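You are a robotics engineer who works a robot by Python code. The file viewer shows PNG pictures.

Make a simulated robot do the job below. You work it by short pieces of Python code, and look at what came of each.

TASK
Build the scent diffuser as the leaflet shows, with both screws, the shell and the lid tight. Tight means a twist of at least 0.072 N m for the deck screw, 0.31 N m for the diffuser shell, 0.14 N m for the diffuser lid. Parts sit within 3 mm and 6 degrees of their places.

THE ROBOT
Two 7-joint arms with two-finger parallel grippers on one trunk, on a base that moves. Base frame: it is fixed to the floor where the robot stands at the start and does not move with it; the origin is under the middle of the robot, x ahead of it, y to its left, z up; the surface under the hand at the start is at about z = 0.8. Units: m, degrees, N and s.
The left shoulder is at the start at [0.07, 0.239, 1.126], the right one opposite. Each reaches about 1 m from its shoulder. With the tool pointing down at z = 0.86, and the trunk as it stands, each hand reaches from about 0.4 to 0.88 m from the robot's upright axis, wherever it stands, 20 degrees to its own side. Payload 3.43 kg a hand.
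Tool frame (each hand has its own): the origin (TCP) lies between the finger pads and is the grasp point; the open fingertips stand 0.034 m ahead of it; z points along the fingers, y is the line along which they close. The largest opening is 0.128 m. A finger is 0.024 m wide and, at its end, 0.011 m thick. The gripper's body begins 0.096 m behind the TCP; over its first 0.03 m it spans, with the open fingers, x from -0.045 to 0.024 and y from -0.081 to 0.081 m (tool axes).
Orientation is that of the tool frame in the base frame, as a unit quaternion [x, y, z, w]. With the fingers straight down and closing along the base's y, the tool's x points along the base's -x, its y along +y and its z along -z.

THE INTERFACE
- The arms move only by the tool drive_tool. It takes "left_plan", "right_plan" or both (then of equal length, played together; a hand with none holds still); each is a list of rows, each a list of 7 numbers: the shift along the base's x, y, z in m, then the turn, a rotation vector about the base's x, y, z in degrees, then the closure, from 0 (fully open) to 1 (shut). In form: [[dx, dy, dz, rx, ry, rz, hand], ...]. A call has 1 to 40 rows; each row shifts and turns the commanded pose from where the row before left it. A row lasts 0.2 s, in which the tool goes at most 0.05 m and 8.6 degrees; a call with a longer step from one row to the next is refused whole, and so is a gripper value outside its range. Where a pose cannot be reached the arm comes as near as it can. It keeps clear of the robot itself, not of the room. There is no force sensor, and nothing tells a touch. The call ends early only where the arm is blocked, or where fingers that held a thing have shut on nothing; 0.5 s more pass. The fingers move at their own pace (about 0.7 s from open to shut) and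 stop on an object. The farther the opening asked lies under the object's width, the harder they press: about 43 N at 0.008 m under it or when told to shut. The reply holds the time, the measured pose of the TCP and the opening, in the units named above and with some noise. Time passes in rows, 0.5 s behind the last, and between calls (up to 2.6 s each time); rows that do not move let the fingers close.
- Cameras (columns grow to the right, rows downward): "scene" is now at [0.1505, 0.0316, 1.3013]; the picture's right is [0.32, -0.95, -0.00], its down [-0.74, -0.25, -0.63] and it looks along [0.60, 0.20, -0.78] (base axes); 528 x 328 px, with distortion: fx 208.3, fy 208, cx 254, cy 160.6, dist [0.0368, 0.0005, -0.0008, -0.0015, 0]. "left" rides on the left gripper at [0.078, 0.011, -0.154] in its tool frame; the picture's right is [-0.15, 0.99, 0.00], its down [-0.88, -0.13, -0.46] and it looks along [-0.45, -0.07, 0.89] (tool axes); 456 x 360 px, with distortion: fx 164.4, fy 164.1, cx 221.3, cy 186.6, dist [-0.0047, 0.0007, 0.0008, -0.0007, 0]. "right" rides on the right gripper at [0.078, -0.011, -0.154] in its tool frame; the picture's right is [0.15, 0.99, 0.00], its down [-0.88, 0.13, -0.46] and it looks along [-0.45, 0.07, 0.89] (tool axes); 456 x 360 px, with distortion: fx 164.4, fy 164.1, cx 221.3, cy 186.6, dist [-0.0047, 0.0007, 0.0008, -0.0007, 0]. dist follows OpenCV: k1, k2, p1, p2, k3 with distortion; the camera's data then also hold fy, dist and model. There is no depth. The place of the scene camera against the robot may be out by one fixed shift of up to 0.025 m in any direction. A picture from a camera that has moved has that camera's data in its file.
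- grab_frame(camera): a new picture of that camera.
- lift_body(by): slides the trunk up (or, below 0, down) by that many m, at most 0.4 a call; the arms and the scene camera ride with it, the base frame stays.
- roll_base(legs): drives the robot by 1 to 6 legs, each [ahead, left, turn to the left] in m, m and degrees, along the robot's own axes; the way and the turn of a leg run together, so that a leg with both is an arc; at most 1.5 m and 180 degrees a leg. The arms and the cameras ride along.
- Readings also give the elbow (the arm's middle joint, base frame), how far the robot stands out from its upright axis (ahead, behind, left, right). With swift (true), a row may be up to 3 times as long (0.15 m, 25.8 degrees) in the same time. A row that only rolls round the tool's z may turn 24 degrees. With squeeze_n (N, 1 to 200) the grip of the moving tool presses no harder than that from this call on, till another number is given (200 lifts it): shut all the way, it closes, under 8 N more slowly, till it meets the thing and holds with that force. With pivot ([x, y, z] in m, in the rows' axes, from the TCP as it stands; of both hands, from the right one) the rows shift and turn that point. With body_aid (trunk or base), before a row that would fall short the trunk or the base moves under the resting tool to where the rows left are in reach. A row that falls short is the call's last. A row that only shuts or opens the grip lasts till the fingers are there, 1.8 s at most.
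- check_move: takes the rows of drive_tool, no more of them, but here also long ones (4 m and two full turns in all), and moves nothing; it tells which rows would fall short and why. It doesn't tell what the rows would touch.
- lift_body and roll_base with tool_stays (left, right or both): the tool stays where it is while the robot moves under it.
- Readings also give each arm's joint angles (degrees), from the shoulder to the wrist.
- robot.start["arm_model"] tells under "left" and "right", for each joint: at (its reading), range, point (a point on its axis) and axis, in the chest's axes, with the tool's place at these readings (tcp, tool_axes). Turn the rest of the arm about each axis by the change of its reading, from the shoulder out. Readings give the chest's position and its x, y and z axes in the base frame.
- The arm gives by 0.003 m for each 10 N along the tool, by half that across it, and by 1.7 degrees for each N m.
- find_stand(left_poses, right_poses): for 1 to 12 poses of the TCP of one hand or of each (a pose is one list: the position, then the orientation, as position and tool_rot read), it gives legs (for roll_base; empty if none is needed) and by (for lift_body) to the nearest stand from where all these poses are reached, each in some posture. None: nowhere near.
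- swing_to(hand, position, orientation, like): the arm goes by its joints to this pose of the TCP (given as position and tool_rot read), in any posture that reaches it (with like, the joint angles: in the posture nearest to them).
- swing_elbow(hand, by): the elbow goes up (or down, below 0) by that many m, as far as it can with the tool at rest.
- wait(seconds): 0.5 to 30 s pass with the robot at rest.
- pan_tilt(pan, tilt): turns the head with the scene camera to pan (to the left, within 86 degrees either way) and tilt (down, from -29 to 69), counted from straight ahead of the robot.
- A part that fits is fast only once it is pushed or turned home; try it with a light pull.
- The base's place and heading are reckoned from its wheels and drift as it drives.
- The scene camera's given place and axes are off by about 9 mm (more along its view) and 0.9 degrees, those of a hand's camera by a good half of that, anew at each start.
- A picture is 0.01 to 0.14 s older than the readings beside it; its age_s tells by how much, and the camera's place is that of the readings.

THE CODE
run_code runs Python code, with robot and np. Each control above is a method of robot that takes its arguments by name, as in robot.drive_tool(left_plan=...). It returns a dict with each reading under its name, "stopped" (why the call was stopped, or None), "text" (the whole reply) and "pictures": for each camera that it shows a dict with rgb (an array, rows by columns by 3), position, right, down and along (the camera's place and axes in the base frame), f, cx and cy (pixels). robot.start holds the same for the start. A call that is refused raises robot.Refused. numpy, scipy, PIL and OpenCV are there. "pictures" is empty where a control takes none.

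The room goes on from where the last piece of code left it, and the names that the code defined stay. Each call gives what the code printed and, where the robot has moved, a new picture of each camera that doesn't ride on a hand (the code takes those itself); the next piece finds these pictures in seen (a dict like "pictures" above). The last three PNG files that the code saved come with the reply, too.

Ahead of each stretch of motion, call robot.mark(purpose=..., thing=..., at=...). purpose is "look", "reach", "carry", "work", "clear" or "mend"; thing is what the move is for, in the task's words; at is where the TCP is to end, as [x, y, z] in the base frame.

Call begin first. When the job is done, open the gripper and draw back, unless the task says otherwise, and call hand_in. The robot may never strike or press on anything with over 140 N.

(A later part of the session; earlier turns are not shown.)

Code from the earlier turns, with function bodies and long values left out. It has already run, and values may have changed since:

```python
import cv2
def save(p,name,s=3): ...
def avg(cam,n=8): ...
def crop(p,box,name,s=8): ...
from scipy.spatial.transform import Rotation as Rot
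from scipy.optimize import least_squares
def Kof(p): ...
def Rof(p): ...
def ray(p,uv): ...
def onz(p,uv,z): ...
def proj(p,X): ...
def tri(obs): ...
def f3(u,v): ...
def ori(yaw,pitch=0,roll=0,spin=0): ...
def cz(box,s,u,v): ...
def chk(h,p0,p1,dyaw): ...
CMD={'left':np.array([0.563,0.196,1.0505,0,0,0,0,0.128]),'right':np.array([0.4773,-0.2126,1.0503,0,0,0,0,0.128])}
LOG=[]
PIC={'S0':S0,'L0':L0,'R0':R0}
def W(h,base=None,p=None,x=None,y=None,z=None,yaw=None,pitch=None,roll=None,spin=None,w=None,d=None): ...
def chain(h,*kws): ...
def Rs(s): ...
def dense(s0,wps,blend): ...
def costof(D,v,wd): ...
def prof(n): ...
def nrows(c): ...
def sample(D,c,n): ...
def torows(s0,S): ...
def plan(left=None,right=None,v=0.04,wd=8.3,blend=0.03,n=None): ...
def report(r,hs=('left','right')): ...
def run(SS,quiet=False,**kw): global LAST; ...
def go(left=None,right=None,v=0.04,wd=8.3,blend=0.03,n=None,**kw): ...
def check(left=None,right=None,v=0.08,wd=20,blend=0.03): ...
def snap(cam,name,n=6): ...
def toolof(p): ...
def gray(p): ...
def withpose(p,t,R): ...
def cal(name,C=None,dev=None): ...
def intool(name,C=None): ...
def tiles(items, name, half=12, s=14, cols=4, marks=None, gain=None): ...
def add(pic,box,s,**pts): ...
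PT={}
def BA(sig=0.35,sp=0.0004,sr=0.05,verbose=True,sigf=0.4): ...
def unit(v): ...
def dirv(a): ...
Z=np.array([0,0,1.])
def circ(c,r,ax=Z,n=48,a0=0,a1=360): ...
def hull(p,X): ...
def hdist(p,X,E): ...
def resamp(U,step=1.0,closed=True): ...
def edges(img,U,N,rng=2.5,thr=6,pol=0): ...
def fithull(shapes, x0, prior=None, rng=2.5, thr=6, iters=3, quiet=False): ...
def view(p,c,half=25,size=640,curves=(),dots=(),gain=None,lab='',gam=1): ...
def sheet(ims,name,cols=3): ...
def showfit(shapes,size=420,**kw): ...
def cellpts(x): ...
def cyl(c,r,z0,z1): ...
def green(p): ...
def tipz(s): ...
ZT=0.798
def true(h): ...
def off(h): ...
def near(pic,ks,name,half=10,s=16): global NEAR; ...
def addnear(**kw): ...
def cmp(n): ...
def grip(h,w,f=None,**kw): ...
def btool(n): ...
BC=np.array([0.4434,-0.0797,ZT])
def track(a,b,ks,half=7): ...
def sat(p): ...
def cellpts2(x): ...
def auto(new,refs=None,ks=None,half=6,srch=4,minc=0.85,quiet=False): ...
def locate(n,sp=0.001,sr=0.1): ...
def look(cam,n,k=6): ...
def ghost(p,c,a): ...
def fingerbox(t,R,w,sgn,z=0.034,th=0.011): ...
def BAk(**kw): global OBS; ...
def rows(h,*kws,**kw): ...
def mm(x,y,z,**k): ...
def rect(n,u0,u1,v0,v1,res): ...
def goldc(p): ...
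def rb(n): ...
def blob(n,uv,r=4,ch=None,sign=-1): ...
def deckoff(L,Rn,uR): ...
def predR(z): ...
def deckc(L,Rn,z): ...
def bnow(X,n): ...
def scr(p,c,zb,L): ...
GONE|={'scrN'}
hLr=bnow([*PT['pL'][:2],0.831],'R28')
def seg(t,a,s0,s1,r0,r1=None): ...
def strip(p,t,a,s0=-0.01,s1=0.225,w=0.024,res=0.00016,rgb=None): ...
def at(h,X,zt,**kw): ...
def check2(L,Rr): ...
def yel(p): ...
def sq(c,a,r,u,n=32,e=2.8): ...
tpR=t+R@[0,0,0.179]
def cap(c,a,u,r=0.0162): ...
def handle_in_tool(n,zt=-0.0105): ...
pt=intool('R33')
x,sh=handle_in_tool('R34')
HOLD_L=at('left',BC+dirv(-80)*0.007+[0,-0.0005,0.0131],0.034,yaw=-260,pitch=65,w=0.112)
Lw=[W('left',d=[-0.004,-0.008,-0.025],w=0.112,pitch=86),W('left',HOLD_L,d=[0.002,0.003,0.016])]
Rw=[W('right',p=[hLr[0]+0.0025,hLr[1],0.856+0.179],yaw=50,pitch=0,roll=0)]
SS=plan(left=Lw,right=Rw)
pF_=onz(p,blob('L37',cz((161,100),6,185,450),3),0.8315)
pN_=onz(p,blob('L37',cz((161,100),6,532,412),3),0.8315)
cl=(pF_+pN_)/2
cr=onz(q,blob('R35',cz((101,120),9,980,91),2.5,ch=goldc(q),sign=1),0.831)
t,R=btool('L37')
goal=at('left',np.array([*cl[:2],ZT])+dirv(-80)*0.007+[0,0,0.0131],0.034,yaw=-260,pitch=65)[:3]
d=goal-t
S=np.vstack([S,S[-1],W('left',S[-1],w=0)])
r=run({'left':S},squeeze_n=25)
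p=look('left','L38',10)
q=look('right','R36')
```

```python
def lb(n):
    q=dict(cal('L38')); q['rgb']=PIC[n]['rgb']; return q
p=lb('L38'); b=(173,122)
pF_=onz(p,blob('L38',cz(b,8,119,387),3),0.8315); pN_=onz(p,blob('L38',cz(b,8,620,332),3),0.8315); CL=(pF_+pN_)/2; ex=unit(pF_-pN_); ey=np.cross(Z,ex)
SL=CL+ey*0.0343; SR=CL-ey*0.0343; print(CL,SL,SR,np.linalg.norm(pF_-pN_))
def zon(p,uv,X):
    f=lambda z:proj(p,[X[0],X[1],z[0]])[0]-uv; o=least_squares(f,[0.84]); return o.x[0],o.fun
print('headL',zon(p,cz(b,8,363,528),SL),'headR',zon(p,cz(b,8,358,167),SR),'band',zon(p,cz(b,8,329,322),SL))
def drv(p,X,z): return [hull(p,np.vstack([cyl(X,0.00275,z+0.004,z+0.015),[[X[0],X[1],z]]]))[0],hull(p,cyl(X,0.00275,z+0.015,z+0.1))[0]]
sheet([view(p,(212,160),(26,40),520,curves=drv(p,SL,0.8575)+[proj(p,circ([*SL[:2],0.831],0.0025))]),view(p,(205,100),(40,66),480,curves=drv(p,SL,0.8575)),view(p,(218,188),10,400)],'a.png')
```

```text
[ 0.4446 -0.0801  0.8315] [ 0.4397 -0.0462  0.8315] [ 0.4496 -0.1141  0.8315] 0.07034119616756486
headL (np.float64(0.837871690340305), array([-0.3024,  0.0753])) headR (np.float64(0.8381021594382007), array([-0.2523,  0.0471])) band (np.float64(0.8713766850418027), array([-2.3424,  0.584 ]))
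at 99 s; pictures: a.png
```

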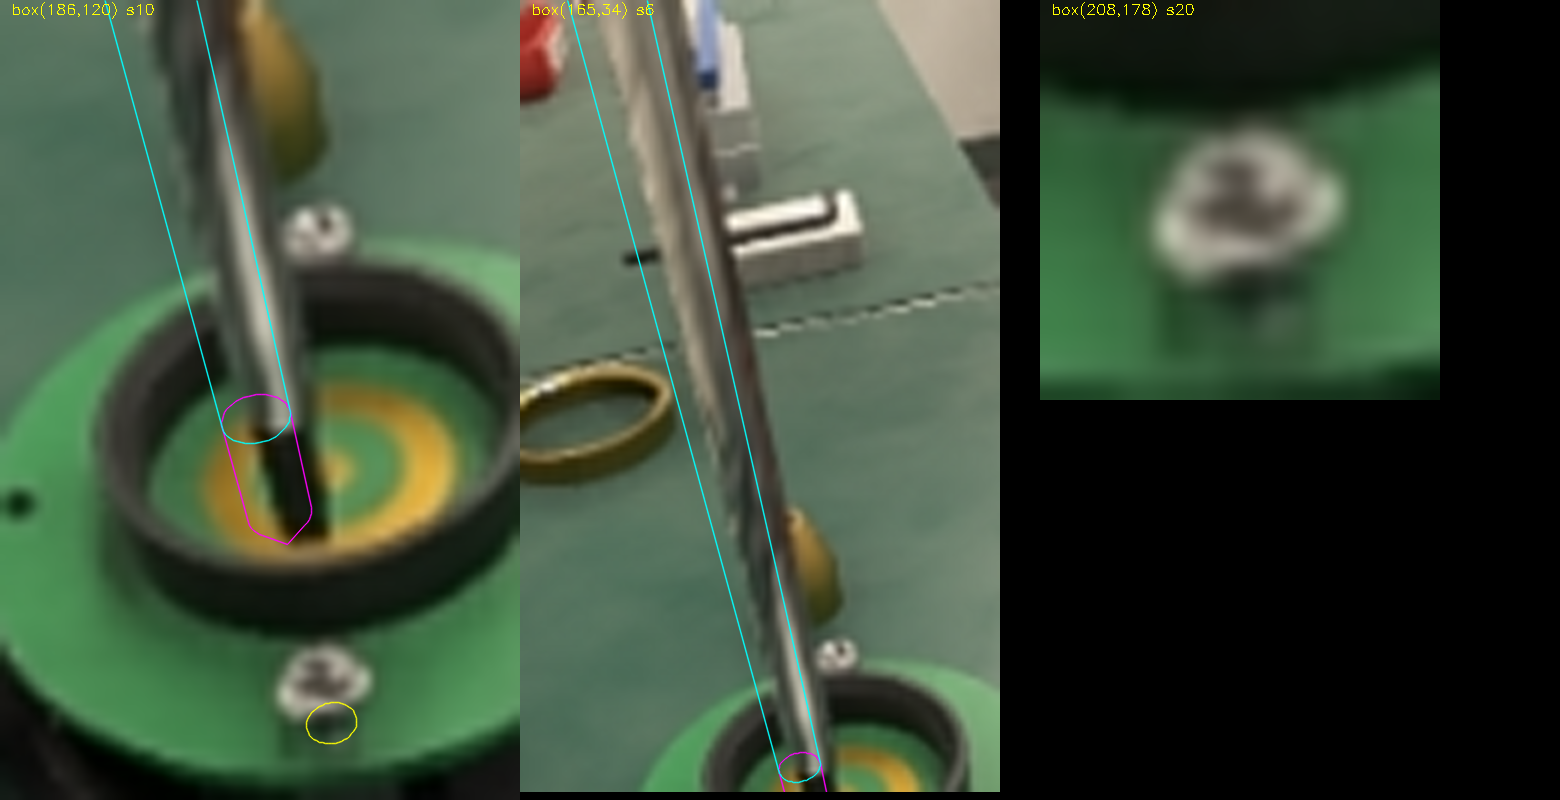

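```python
robot.mark(purpose='work',thing='deck screw',at=[SL[0],SL[1],1.014])
r=rows('right',mm(0.8,0.6,-3),mm(0.6,0.6,-5),mm(0,0,-5),mm(0,0,-3))
def peek(n,X,ztip=None,k=5,right=True):
    snap('left','L'+n,k); p=lb('L'+n); c=proj(p,[X[0],X[1],0.842])[0]
    ims=[view(p,c,18,500,gam=0.7,curves=(drv(p,X,ztip)[:1] if ztip else []),lab=n)]
    if right: snap('right','R'+n,k); ims.append(view(cal('R'+n),(221,146),12,500,gam=0.8))
    return ims
sheet(peek('39',SL,0.8413),'a.png')
```

```text
right t 100.0 pos [0.4395, -0.0433, 1.0204] err mm [-3.1  1.1  1.4] deg [-0.2   0.16 -0.05] w 0.0312 j [99.7, 22.6, -78.2, 121.9, -74.1, 98.2, -128.6]
L39 tool [ 0.4398 -0.0582  0.8267] vs cmd mm [-2.8  0.9  0.7] [0.16 0.03 0.13]
R39 tool [ 0.4408 -0.0422  1.0209] vs cmd mm [-1.9  2.2  1.9] [ 0.14  0.02 -0.  ]
at 100 s; pictures: scene, a.png
```

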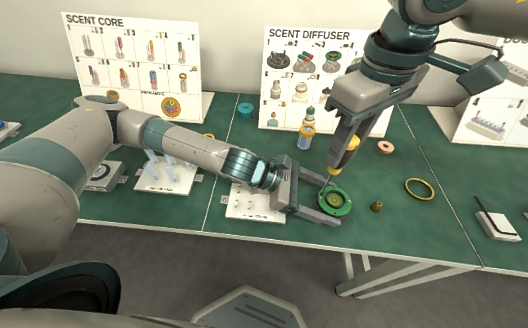

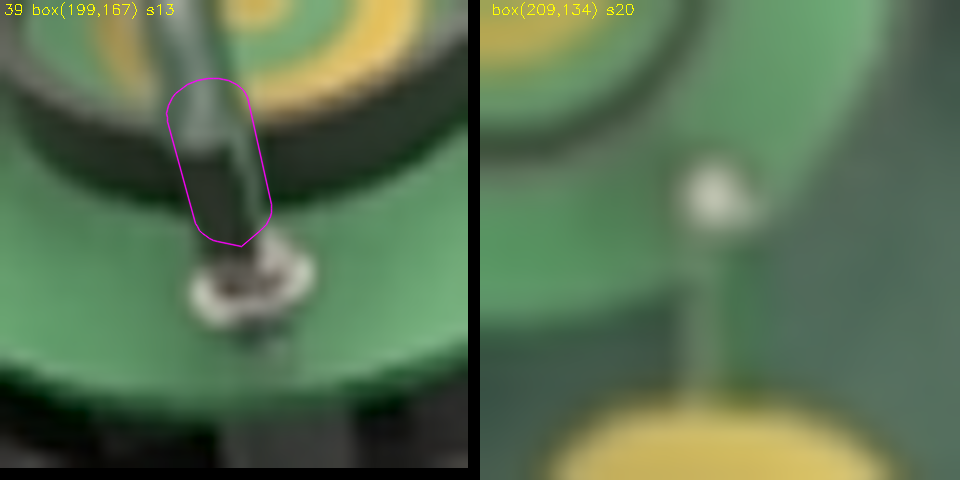

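```python
r=rows('right',mm(-0.7,-1.4,-0.5),mm(0,0,-1.5),mm(0,0,-2),mm(0,0,-2),mm(0,0,-1.5))
sheet(peek('40',SL,r['right_position'][2]-0.179),'a.png')
```

```text
right t 101.4 pos [0.4393, -0.0448, 1.0141] err mm [-2.6  1.   2.6] deg [-0.1  -0.05  0.05] w 0.0312 j [99.2, 23.0, -78.5, 122.6, -75.0, 98.0, -128.5]
L40 tool [ 0.4398 -0.0581  0.8266] vs cmd mm [-2.8  1.   0.7] [0.16 0.01 0.14]
R40 tool [ 0.4414 -0.0436  1.014 ] vs cmd mm [-0.5  2.2  2.5] [ 0.16 -0.2   0.04]
at 101 s; pictures: scene, a.png
```

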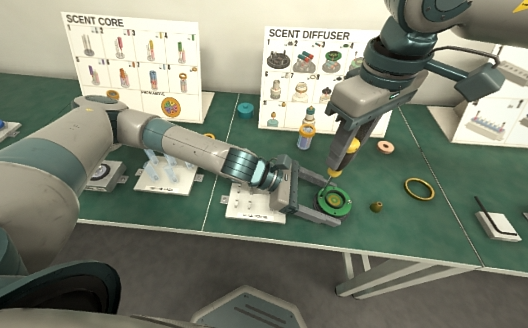

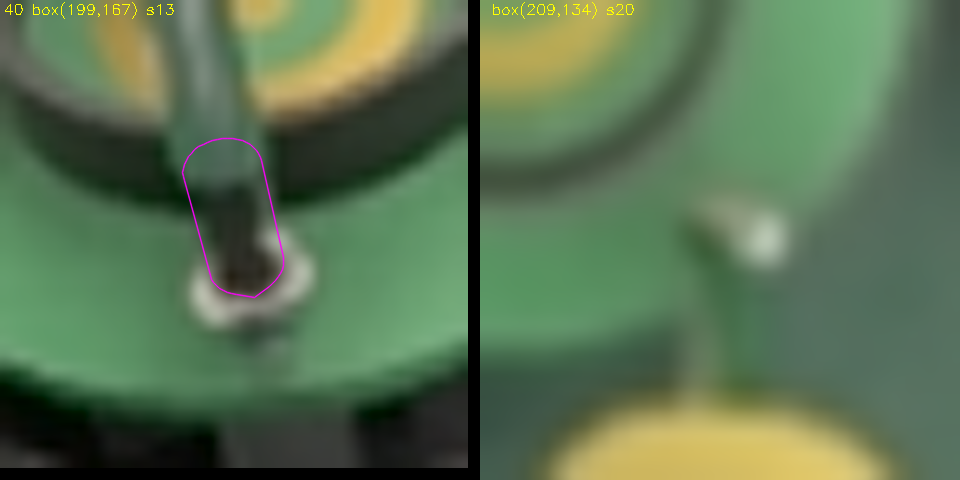

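```python
def turn(h,deg,dz=0,step=20,pre=(),post=(),dxy=(0,0),**kw):
    n=int(np.ceil(abs(deg)/step))
    try:
        S=chain(h,*pre); b=S[-1] if S else CMD[h]
        for i in range(1,n+1): S.append(W(h,b,yaw=b[3]+deg*i/n,d=np.array([dxy[0],dxy[1],dz])*i/n/1000))
        for k in post: S.append(W(h,S[-1],**k))
        return run({h:np.array(S)},**kw)
    except robot.Refused as e:
        print('refused',e); raise
try: r=turn('right',-120,-0.3,15,pre=[mm(-0.3,0,-1.5)])
except robot.Refused: r=turn('right',-120,0,15,pre=[mm(-0.3,0,-1.8)])
sheet(peek('41',SL,r['right_position'][2]-0.179),'a.png')
```

```text
right t 103.7 pos [0.4387, -0.0454, 1.0127] err mm [-2.9  0.4  3. ] deg [-0.2  -0.28  0.2 ] w 0.0312 j [108.8, 23.8, -89.9, 122.9, -71.8, 87.3, -11.5]
L41 tool [ 0.4397 -0.0581  0.8267] vs cmd mm [-2.9  1.   0.8] [0.21 0.01 0.14]
R41 tool [ 0.4386 -0.0452  1.0124] vs cmd mm [-3.   0.6  2.7] [-0.17 -0.29  0.23]
at 104 s; pictures: scene, a.png
```

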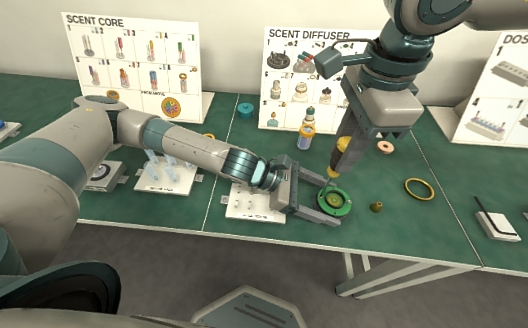

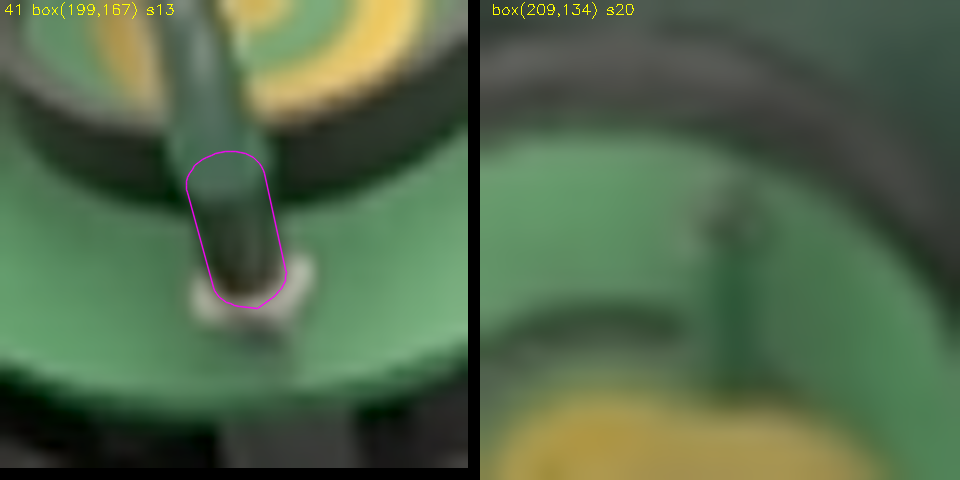

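```python
r=turn('right',-150,-1.0,19)
sheet(peek('42',SL,r['right_position'][2]-0.179)+[view(lb('L'+n),(218,188),12,480,gam=0.7,lab=n) for n in ('38','40','41','42')],'a.png')
```

```text
right t 105.9 pos [0.4392, -0.045, 1.0124] err mm [-2.4  0.8  3.7] deg [-0.04 -0.11 -0.24] w 0.0311 j [125.5, 21.2, -109.3, 122.7, -63.8, 69.4, 131.2]
L42 tool [ 0.4396 -0.0581  0.8267] vs cmd mm [-2.9  1.   0.7] [0.25 0.02 0.14]
R42 tool [ 0.4396 -0.0423  1.0121] vs cmd mm [-2.   3.6  3.4] [ 0.07  0.01 -0.12]
at 106 s; pictures: scene, a.png
```

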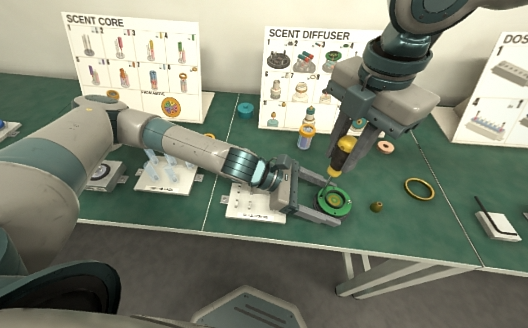

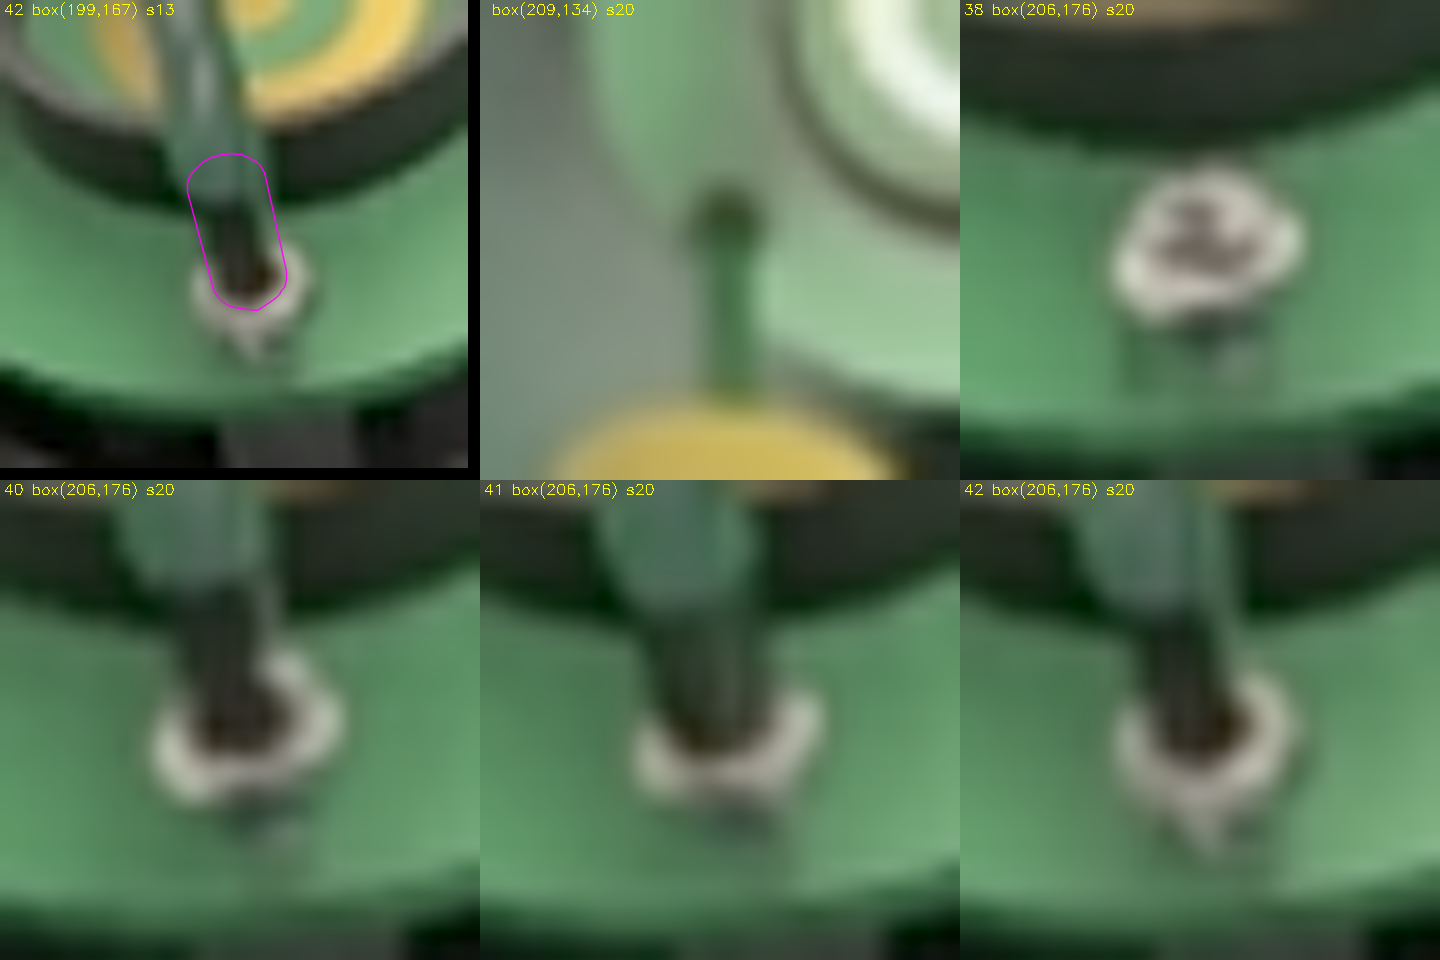

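```python
r=turn('right',270,0,22.5,pre=[mm(0,0,4),mm(0,0,3)])
sheet(peek('43',SL,r['right_position'][2]-0.179)+[view(lb('L'+n),(218,188),12,480,gam=0.7,lab=n) for n in ('39','43')],'a.png',2)
```

```text
right t 109.3 pos [0.4394, -0.0455, 1.0163] err mm [-2.2  0.3  0.6] deg [-0.1   0.21 -0.46] w 0.0311 j [98.4, 22.6, -77.1, 122.4, -74.7, 99.4, -127.6]
L43 tool [ 0.4399 -0.0581  0.8266] vs cmd mm [-2.7  1.   0.7] [0.2  0.03 0.16]
R43 tool [ 0.4402 -0.0441  1.0164] vs cmd mm [-1.4  1.8  0.7] [-0.13  0.1  -0.59]
at 109 s; pictures: scene, a.png
```

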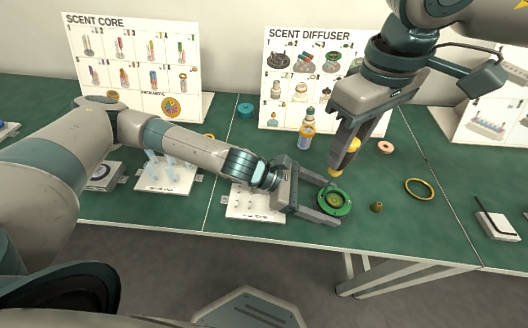

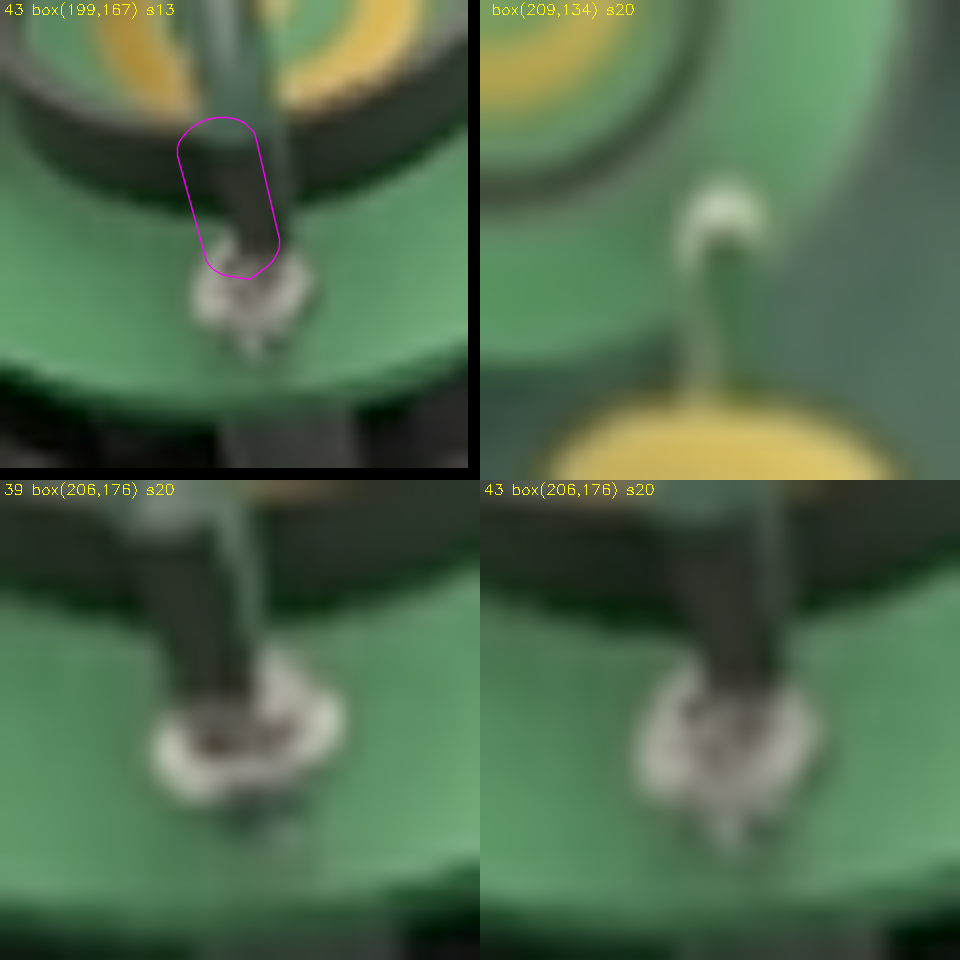

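```python
r=rows('right',mm(1.1,0,-0.5),mm(0,0,-2.5),mm(-0.6,0,-2.5),mm(-0.5,0,-1.5))
ims=peek('44',SL,r['right_position'][2]-0.179,k=3)
if r['right_position'][2]<1.0142:
    r=turn('right',-270,-1.0,22.5)
    ims+=peek('45',SL,r['right_position'][2]-0.179,k=3)
sheet(ims,'a.png',2)
```

```text
right t 110.5 pos [0.44, -0.0439, 1.0115] err mm [-1.6  1.9  2.8] deg [-0.36 -0.04 -0.05] w 0.0311 j [97.9, 22.4, -77.5, 122.6, -75.6, 99.4, -128.0]
L44 tool [ 0.4398 -0.0581  0.8267] vs cmd mm [-2.8  1.   0.7] [0.19 0.   0.16]
R44 tool [ 0.4398 -0.0426  1.0122] vs cmd mm [-1.8  3.2  3.5] [-0.29 -0.18  0.11]
right t 113.5 pos [0.4384, -0.0442, 1.0128] err mm [-3.2  1.6  5.1] deg [-0.23 -0.28  0.48] w 0.0311 j [123.6, 21.6, -107.3, 122.9, -65.2, 71.2, 131.9]
L45 tool [ 0.4397 -0.0581  0.8267] vs cmd mm [-2.9  1.1  0.8] [0.27 0.02 0.13]
R45 tool [ 0.4391 -0.043   1.0115] vs cmd mm [-2.5  2.8  3.8] [ 0.04 -0.14  0.36]
at 114 s; pictures: scene, a.png
```

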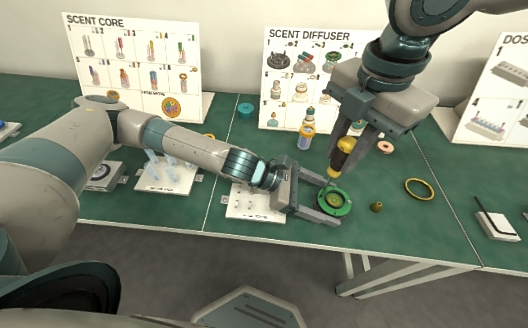

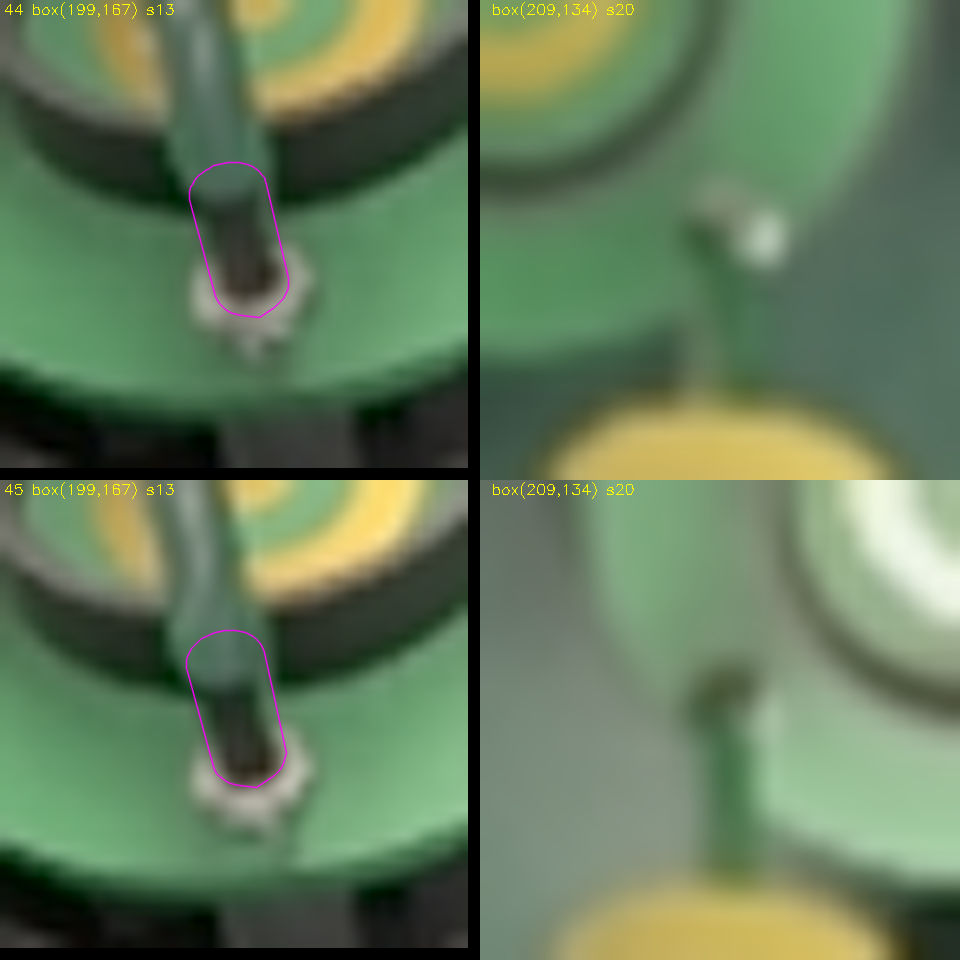

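```python
def hfront(c): return np.vstack([circ([c[0],c[1],c[2]+ds],r) for ds,r in ((0.1025,0.008),(0.1045,0.0118),(0.108,0.0135),(0.112,0.0137))])
def tipz_meas(n,X,z0=None,show=False):
    p=lb(n); z0=z0 or PIC[n]['read']['right_position'][2]-0.179
    sh=[dict(p=p,f=lambda x:hfront([X[0]+x[0]*0.985,X[1]+x[0]*0.17,x[1]]),img=yel(p),pol=-1,rng=6,keep=lambda U,N:N[:,1]>0.15)]
    x=fithull(sh,[0,z0],[.01,.01],quiet=True)
    sh[0]['keep']=lambda U,N:N[:,1]>0.93; sh[0]['rng']=2; x2=fithull(sh,x,[1e-5,.01],quiet=True)
    return (round(x[0]*1e3,1),round(x2[1]*1e3,2)) if not show else sh
for n in ('38','39','40','41','42','43','44','45'): print(n,tipz_meas('L'+n,SL),PIC['L'+n]['read']['right_position'])
sheet(showfit(tipz_meas('L45',SL,show=True),600),'a.png')
```

```text
38 (np.float64(0.0), np.float64(857.1)) [0.4385, -0.0451, 1.0361]
39 (np.float64(-0.1), np.float64(841.9)) [0.4395, -0.0433, 1.0204]
40 (np.float64(-0.9), np.float64(836.18)) [0.4393, -0.0448, 1.0141]
41 (np.float64(-0.5), np.float64(834.44)) [0.4387, -0.0454, 1.0127]
42 (np.float64(0.7), np.float64(834.5)) [0.4392, -0.045, 1.0124]
43 (np.float64(1.7), np.float64(837.92)) [0.4394, -0.0455, 1.0163]
44 (np.float64(-0.9), np.float64(834.47)) [0.44, -0.0439, 1.0115]
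45 (np.float64(0.4), np.float64(833.87)) [0.4384, -0.0442, 1.0128]
at 114 s; pictures: a.png
```

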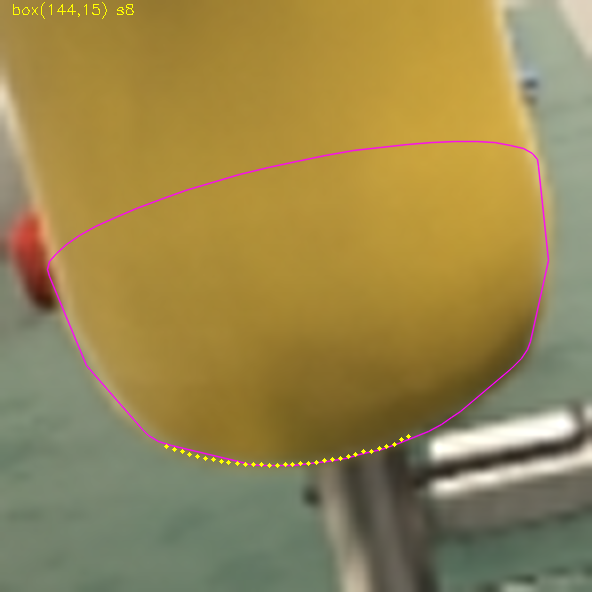

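```python
K=[46]
def meas(X,k=3):
    K[0]+=1; n='L%d'%K[0]; p=avg('left',k); p['cam']='left'; p['read']=LOG[-1][0]; p['cmd']=LOG[-1][1]; PIC[n]=p
    return n,tipz_meas(n,X)
def reseat(dx=1.1,dy=0,lift=7):
    return turn('right',270,0,22.5,pre=[mm(0,0,4),mm(0,0,lift-4)],post=[mm(dx,dy,-0.5),mm(0,0,-2.5),mm(-dx*.55,-dy*.55,-(lift-4.5)),mm(-dx*.45,-dy*.45,-1.5)],quiet=True)
def strokes(X,zlast,N,dx=1.1,dy=0):
    ims=[]; c=proj(lb('L38'),[X[0],X[1],0.840])[0]
    for i in range(N):
        r=reseat(dx,dy); n,(lx,z1)=meas(X); ims.append(view(lb(n),c,13,320,gam=0.7,lab=n))
        print(n,'seat',lx,z1,r['right_position'],round(CMD['right'][2],4))
        if abs(z1-zlast)>0.8: print('seat doubtful'); break
        r=turn('right',-270,-0.55,22.5,quiet=True); n,(lx,z2)=meas(X); ims.append(view(lb(n),c,13,320,gam=0.7,lab=n))
        a=np.degrees((Rot.from_quat(r['right_tool_rot'])*Rs(CMD['right']).inv()).as_rotvec())
        print(n,'end',lx,z2,'adv',round(zlast-z2,2),np.round(a,2),r['right_width'])
        adv=zlast-z2; zlast=z2
        if not 0.25<adv<1.0: print('advance changed'); break
    sheet(ims,'a.png',4); return zlast
zl=strokes(SL,833.87,4)
```

```text
L47 seat -0.8 833.95 [0.4398, -0.0443, 1.0109] 1.0077
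L48 end -0.0 833.25 adv 0.62 [-0.05 -0.47  0.27] 0.0311
L49 seat -1.5 833.43 [0.4394, -0.044, 1.0117] 1.0072
L50 end 0.2 832.76 adv 0.49 [ 0.14 -0.29 -0.13] 0.0311
L51 seat -1.8 832.73 [0.4399, -0.0439, 1.0104] 1.0066
L52 end -0.1 832.05 adv 0.71 [-0.04 -0.11 -0.24] 0.031
L53 seat -1.5 832.18 [0.4409, -0.0438, 1.01] 1.0061
L54 end -0.1 831.8 adv 0.25 [-0.08 -0.22  1.57] 0.031
advance changed
at 141 s; pictures: scene, a.png
```

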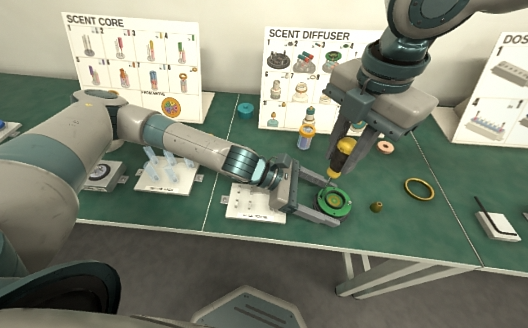

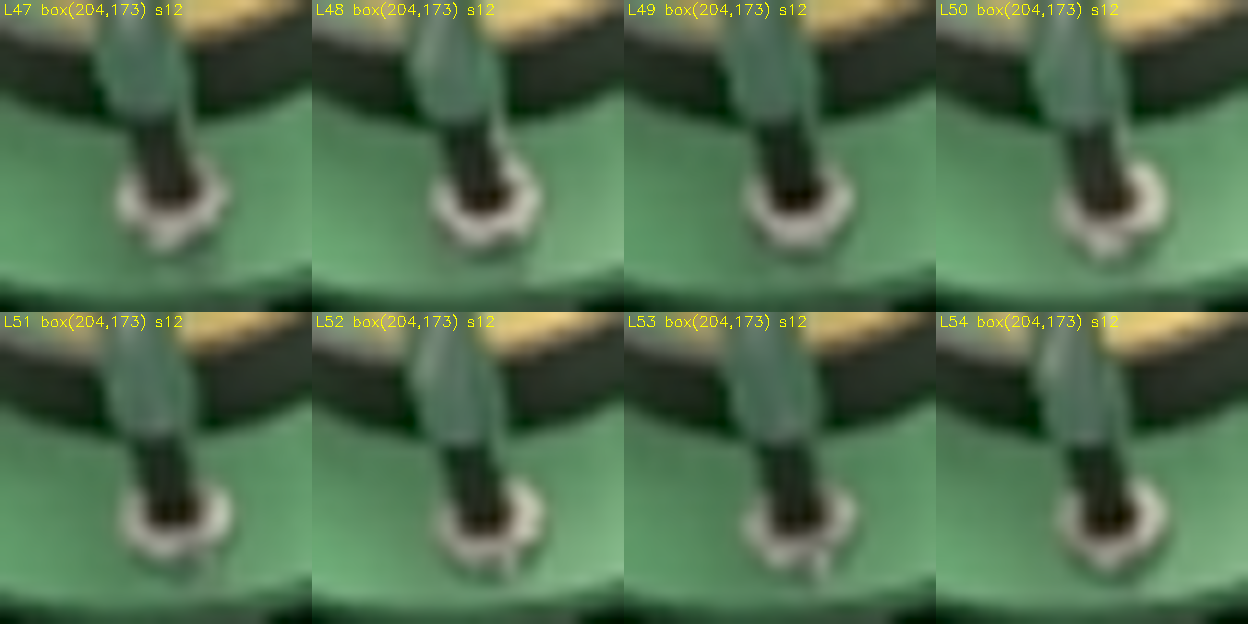

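```python
snap('right','R54'); x,sh=handle_in_tool('R54'); snap('left','L54b',10)
print(LAST['text'])
sheet([view(cal(n),(216,175),45,450) for n in ('R45','R54')]+[view(lb(n),(221,175),45,450,gam=0.8) for n in ('L38','L54b')]+[view(lb('L54b'),(218,188),11,450,gam=0.7,curves=[hull(lb('L38'),cyl(SL-[0.0003,0,0],0.004,0.831,0.834))[0]])],'a.png',3)
```

```text
R54 tool [ 0.4379 -0.0433  1.0089] vs cmd mm [-3.7  2.5  3.4] [-0.16 -0.22  1.59]
fit [-0.0004  0.0003  0.0157 -3.8941] mad px [0.2] [108]
L54b tool [ 0.4401 -0.0583  0.8267] vs cmd mm [-2.5  0.8  0.7] [ 0.15  0.09 -1.68]
t: 141.1
left_position: [0.4408, -0.0588, 0.8266]
left_tool_rot: [0.639, -0.552, 0.406, 0.35]
left_width: 0.0919
left_joint angles: [67.1, 39.4, -99.4, 128.6, 32.5, -21.0, -148.6]
left_elbow: [0.3913, 0.4853, 0.9835]
right_position: [0.4384, -0.044, 1.0095]
right_tool_rot: [0.944, -0.329, 0.002, 0.0]
right_width: 0.031
right_joint angles: [126.1, 20.8, -110.4, 123.2, -64.0, 68.2, 129.6]
right_elbow: [0.411, -0.3611, 1.3601]
right joints allow a turn about the tool's z of: [80.0, -310.0]
trunk travel left (down, up): [-0.606, 0.334]
robot x, y, heading: [0.0009, -0.0019, 0.1]
stands out: [0.528, 0.299, 0.56, 0.436]
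chest position: [0.0047, -0.0001, 1.1264]
chest axes: [[1.0, 0.0, -0.0037], [0.0, 1.0, -0.0006], [0.0037, 0.0006, 1.0]]
head pan, tilt: [18.5, 50.8]
at 141 s; pictures: a.png
```

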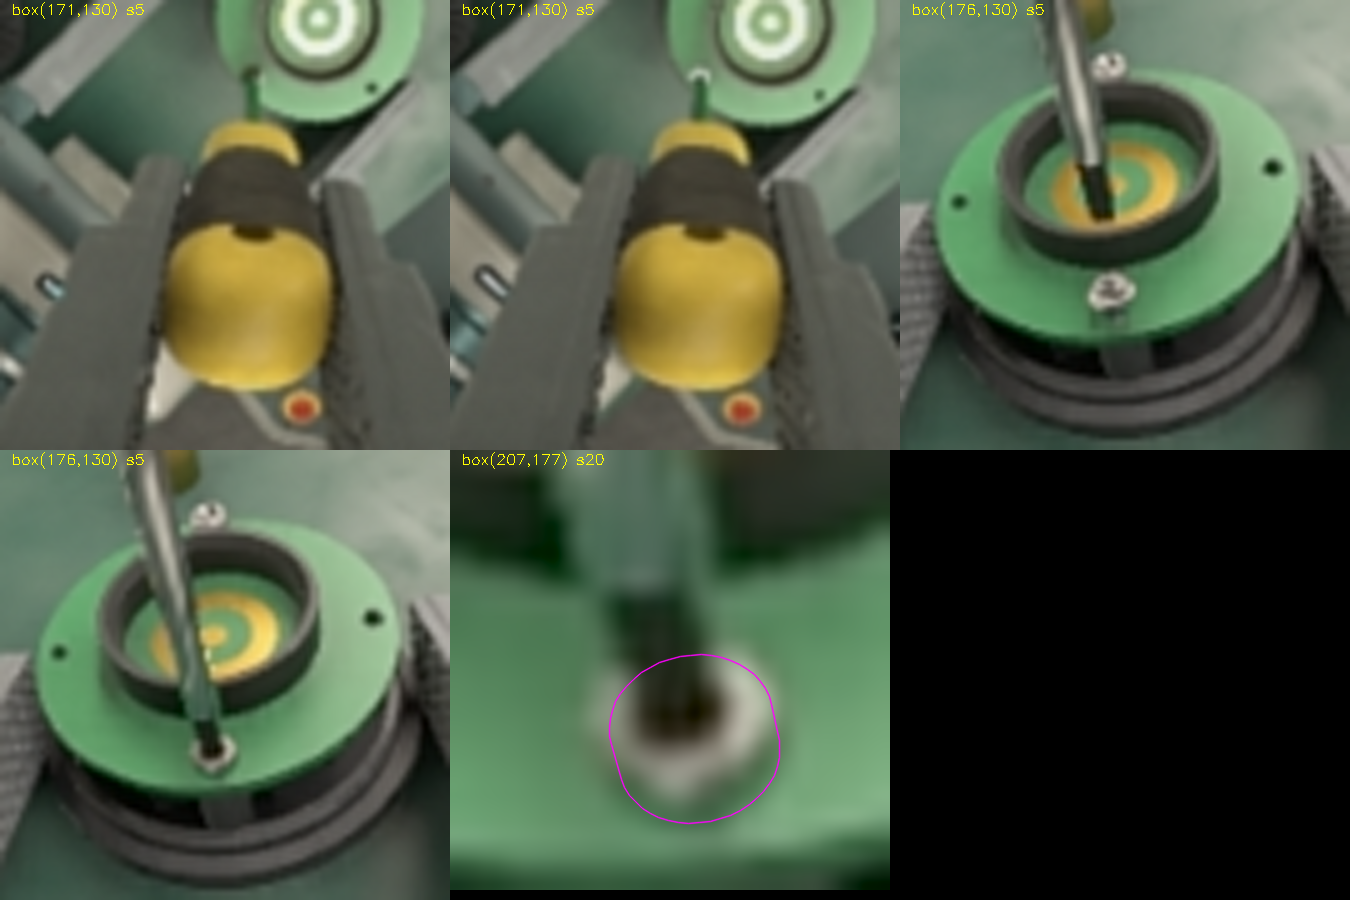

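```python
CS1=CMD['right'].copy(); print(CS1)
robot.mark(purpose='carry',thing='screwdriver',at=[SR[0],SR[1],1.02])
S0_=chain('right',mm(0,0,1.5,yaw=-216),mm(0,0,4),mm(0,0,7),mm(0,0,8))
b=S0_[-1]; dS=SR-SL; S1_=[W('right',b,d=[dS[0]*f,dS[1]*f,0.001],yaw=-216+8*i) for i,f in zip(range(1,5),(0.15,0.5,0.85,1))]
b=S1_[-1]; S2_=[W('right',b,yaw=y) for y in np.linspace(b[3],50,11)[1:]]
b=S2_[-1]; S3_=[W('right',b,d=[0.0008,0,-0.003]),W('right',b,d=[0.0008,0,-0.007])]
r=run({'right':np.array(S0_+S1_+S2_+S3_)})
sheet(peek('60',SR,r['right_position'][2]-0.1785),'a.png'); print(tipz_meas('L60',SR))
```

```text
[   0.4416   -0.0458    1.0055 -220.        0.        0.        0.        0.    ]
right t 145.5 pos [0.45, -0.1135, 1.024] err mm [-2.3  0.2  4. ] deg [ 0.2  -0.16 -0.2 ] w 0.031 j [99.5, 32.9, -77.0, 125.2, -73.1, 99.8, -135.1]
L60 tool [ 0.4396 -0.0574  0.8269] vs cmd mm [-3.   1.7  0.9] [0.14 0.1  0.04]
R60 tool [ 0.4504 -0.1131  1.0238] vs cmd mm [-1.9  0.6  3.8] [ 0.24 -0.23 -0.26]
(np.float64(-1.1), np.float64(846.39))
at 146 s; pictures: scene, a.png
```

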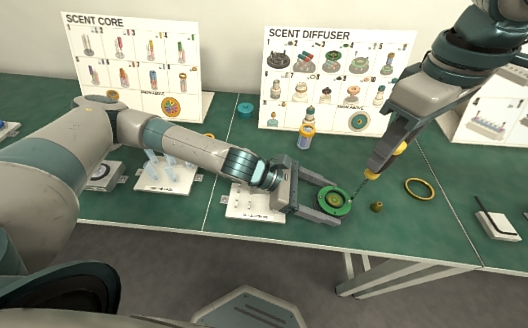

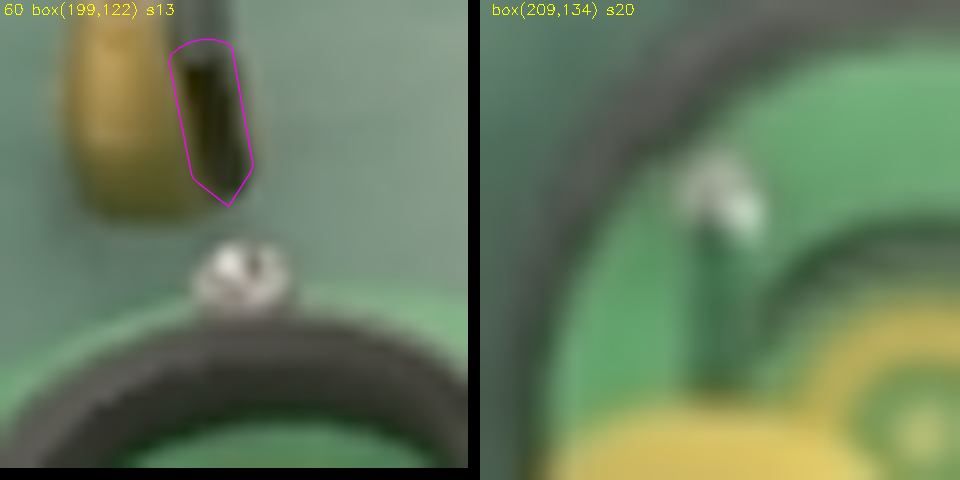

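```python
print(meas(SR))
robot.mark(purpose='work',thing='second deck screw',at=[SR[0],SR[1],1.013])
r=rows('right',mm(0,-0.2,-1.5),mm(0,0,-2.5),mm(0,0,-2.5),mm(0,0,-1.5))
sheet(peek('61',SR,r['right_position'][2]-0.1785)+[view(lb('L61'),(218,188),11,480,gam=0.7,curves=[hull(lb('L38'),cyl(SL,0.004,0.831,0.834))[0]])],'a.png'); print(tipz_meas('L61',SR))
```

```text
('L55', (np.float64(-1.1), np.float64(846.35)))
right t 146.7 pos [0.4482, -0.1128, 1.0152] err mm [-4.1  1.1  3.2] deg [ 0.15 -0.06 -0.31] w 0.031 j [98.7, 33.0, -77.4, 125.8, -74.1, 99.3, -134.7]
L61 tool [ 0.4396 -0.0574  0.8269] vs cmd mm [-3.   1.7  1. ] [0.13 0.1  0.04]
R61 tool [ 0.4507 -0.1116  1.015 ] vs cmd mm [-1.6  2.3  3. ] [ 0.28 -0.2  -0.35]
(np.float64(-1.6), np.float64(837.92))
at 147 s; pictures: scene, a.png
```

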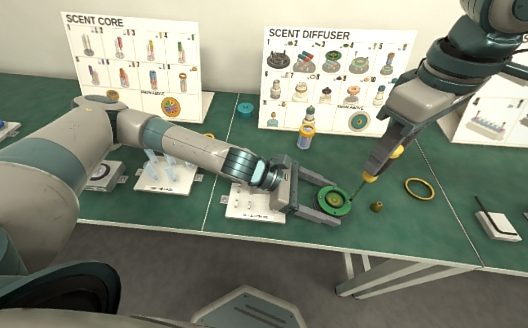

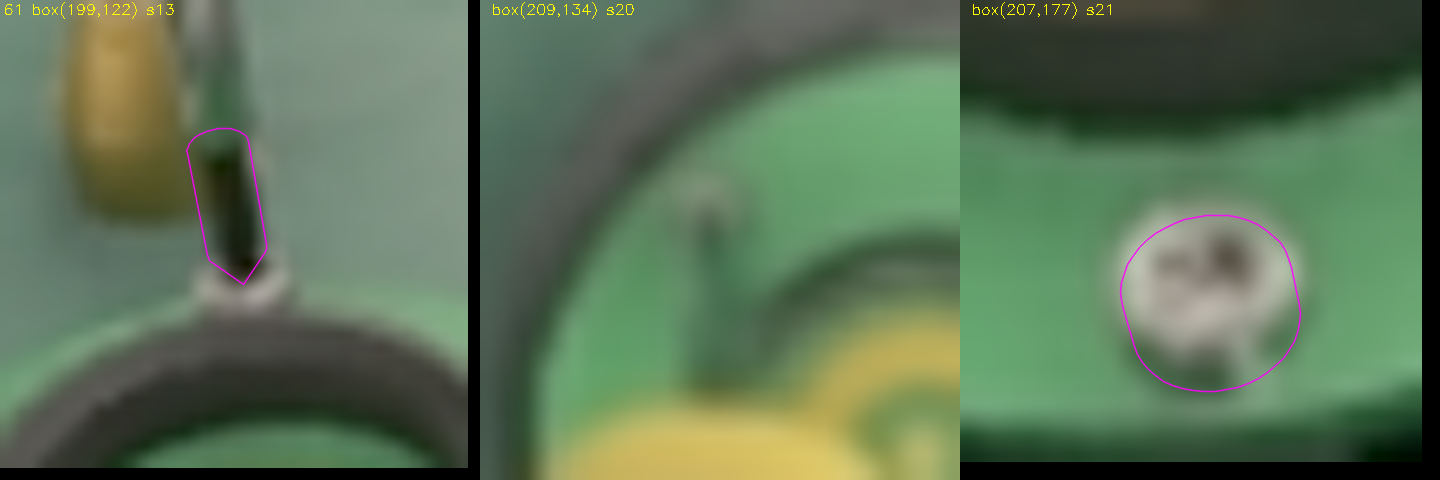

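```python
r=turn('right',-270,-1.5,18,pre=[mm(-0.4,0,-2),mm(-0.3,0,-1)])
sheet(peek('62',SR,r['right_position'][2]-0.1785),'a.png'); zl=tipz_meas('L62',SR)[1]; print(zl,CMD['right'])
```

```text
right t 150.7 pos [0.449, -0.1134, 1.012] err mm [-2.6  0.5  4.5] deg [ 0.07 -0.15 -0.13] w 0.031 j [122.7, 32.2, -107.5, 126.0, -67.0, 75.3, 126.7]
L62 tool [ 0.4395 -0.0575  0.8269] vs cmd mm [-3.1  1.7  0.9] [0.21 0.09 0.03]
R62 tool [ 0.4495 -0.113   1.0127] vs cmd mm [-2.1  0.9  5.2] [ 0.2   0.03 -0.09]
835.11 [   0.4516   -0.1139    1.0075 -220.        0.        0.        0.        0.    ]
at 151 s; pictures: scene, a.png
```

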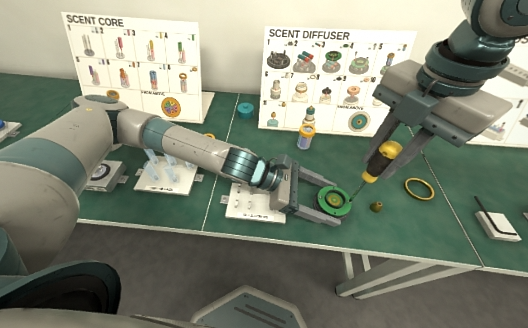

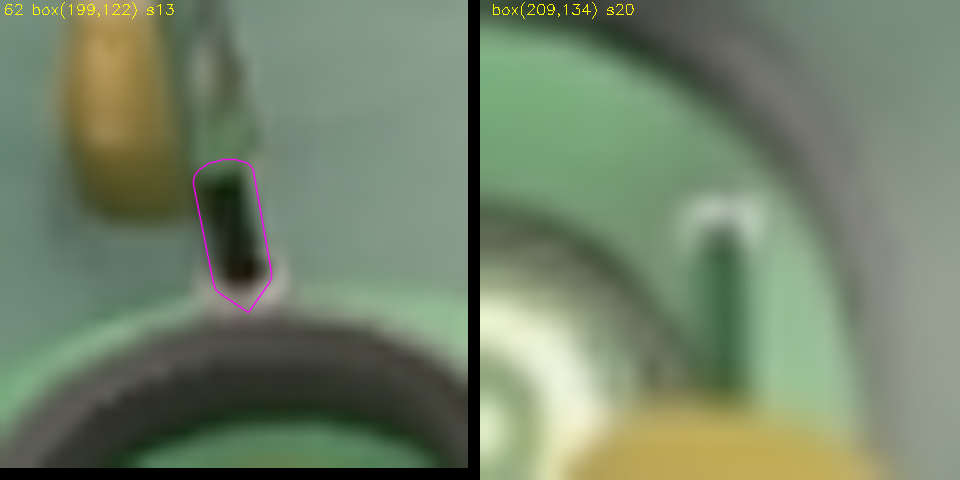

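```python
K[0]=62
zl=strokes(SR,zl,3,dx=0.8)
def twist(n,ref='L61'):
    a=gray(PIC[ref])[0:110,250:420]; b=gray(PIC[n])[0:110,250:420]
    M=np.eye(2,3,dtype=np.float32); M[:,2]=cv2.phaseCorrelate(a,b)[0]; cc,M=cv2.findTransformECC(a,b,M,cv2.MOTION_TRANSLATION,(3,50,1e-4),None,3); return np.round(M[:,2],2)
for n in ['L%d'%i for i in (48,50,52,53,54)]+['L%d'%i for i in range(62,K[0]+1)]: print(n,twist(n))
```

```text
L63 seat -1.3 834.98 [0.4489, -0.1121, 1.0119] 1.0075
L64 end 0.6 834.29 adv 0.82 [-0.54  0.2  -0.24] 0.031
L65 seat -1.2 834.38 [0.4493, -0.1124, 1.0113] 1.007
L66 end 0.4 833.84 adv 0.45 [-0.11  0.04 -0.5 ] 0.031
L67 seat -1.3 833.8 [0.4491, -0.1139, 1.0115] 1.0064
L68 end 0.3 833.1 adv 0.74 [-0.39  0.26  0.01] 0.031
L48 [-0.1  -0.62]
L50 [-0.1  -0.59]
L52 [-0.04 -0.66]
L53 [ 0.   -0.45]
L54 [-7.48 -0.17]
L62 [ 0.03 -0.42]
L63 [-0.06 -0.35]
L64 [-0.25 -0.23]
L65 [-0.04 -0.35]
L66 [-0.31 -0.1 ]
L67 [-0.06 -0.26]
L68 [-0.31 -0.2 ]
at 172 s; pictures: scene, a.png
```

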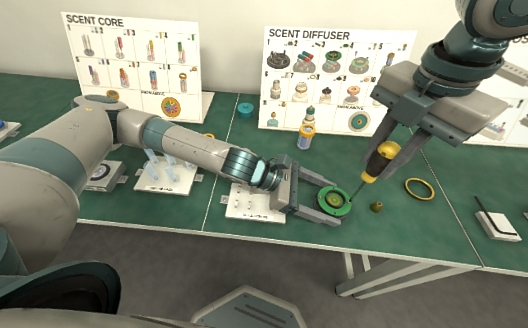

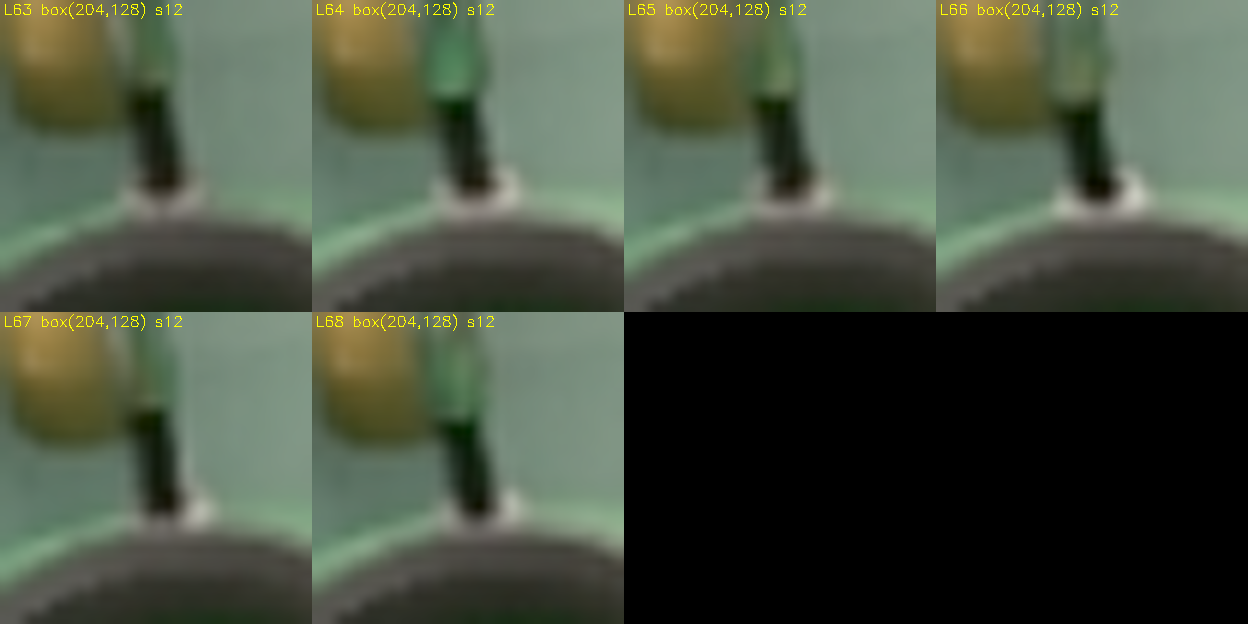

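```python
done=False
for steps in ((180,90),(60,45,45,40,40,40)):
    r=reseat(0.8); n,(lx,z1)=meas(SR); print(n,'seat',z1,twist(n))
    if abs(z1-zl)>0.8: print('seat doubtful'); break
    for a in steps:
        r=turn('right',-a,-0.55*a/270,22.5,quiet=True); n,(lx,zl)=meas(SR); tw=twist(n)
        e=np.degrees((Rot.from_quat(r['right_tool_rot'])*Rs(CMD['right']).inv()).as_rotvec())
        print(n,CMD['right'][3],zl,tw,np.round(e,2))
        if tw[0]<-2: done=True; break
    if done: break
sheet(peek('80',SR),'a.png')
```

```text
L69 seat 833.23 [-0.02 -0.38]
L70 -130.0 832.39 [-0.67 -0.18] [-0.46 -0.09 -0.05]
L71 -220.0 832.94 [-0.35  0.33] [-0.36  0.01  0.12]
L72 seat 834.48 [-0.01 -0.35]
seat doubtful
L80 tool [ 0.4396 -0.0577  0.8269] vs cmd mm [-3.   1.4  0.9] [0.2  0.09 0.02]
R80 tool [ 0.451  -0.1126  1.011 ] vs cmd mm [-0.6  1.3  5.7] [ 0.04 -0.27 -0.05]
at 183 s; pictures: scene, a.png
```

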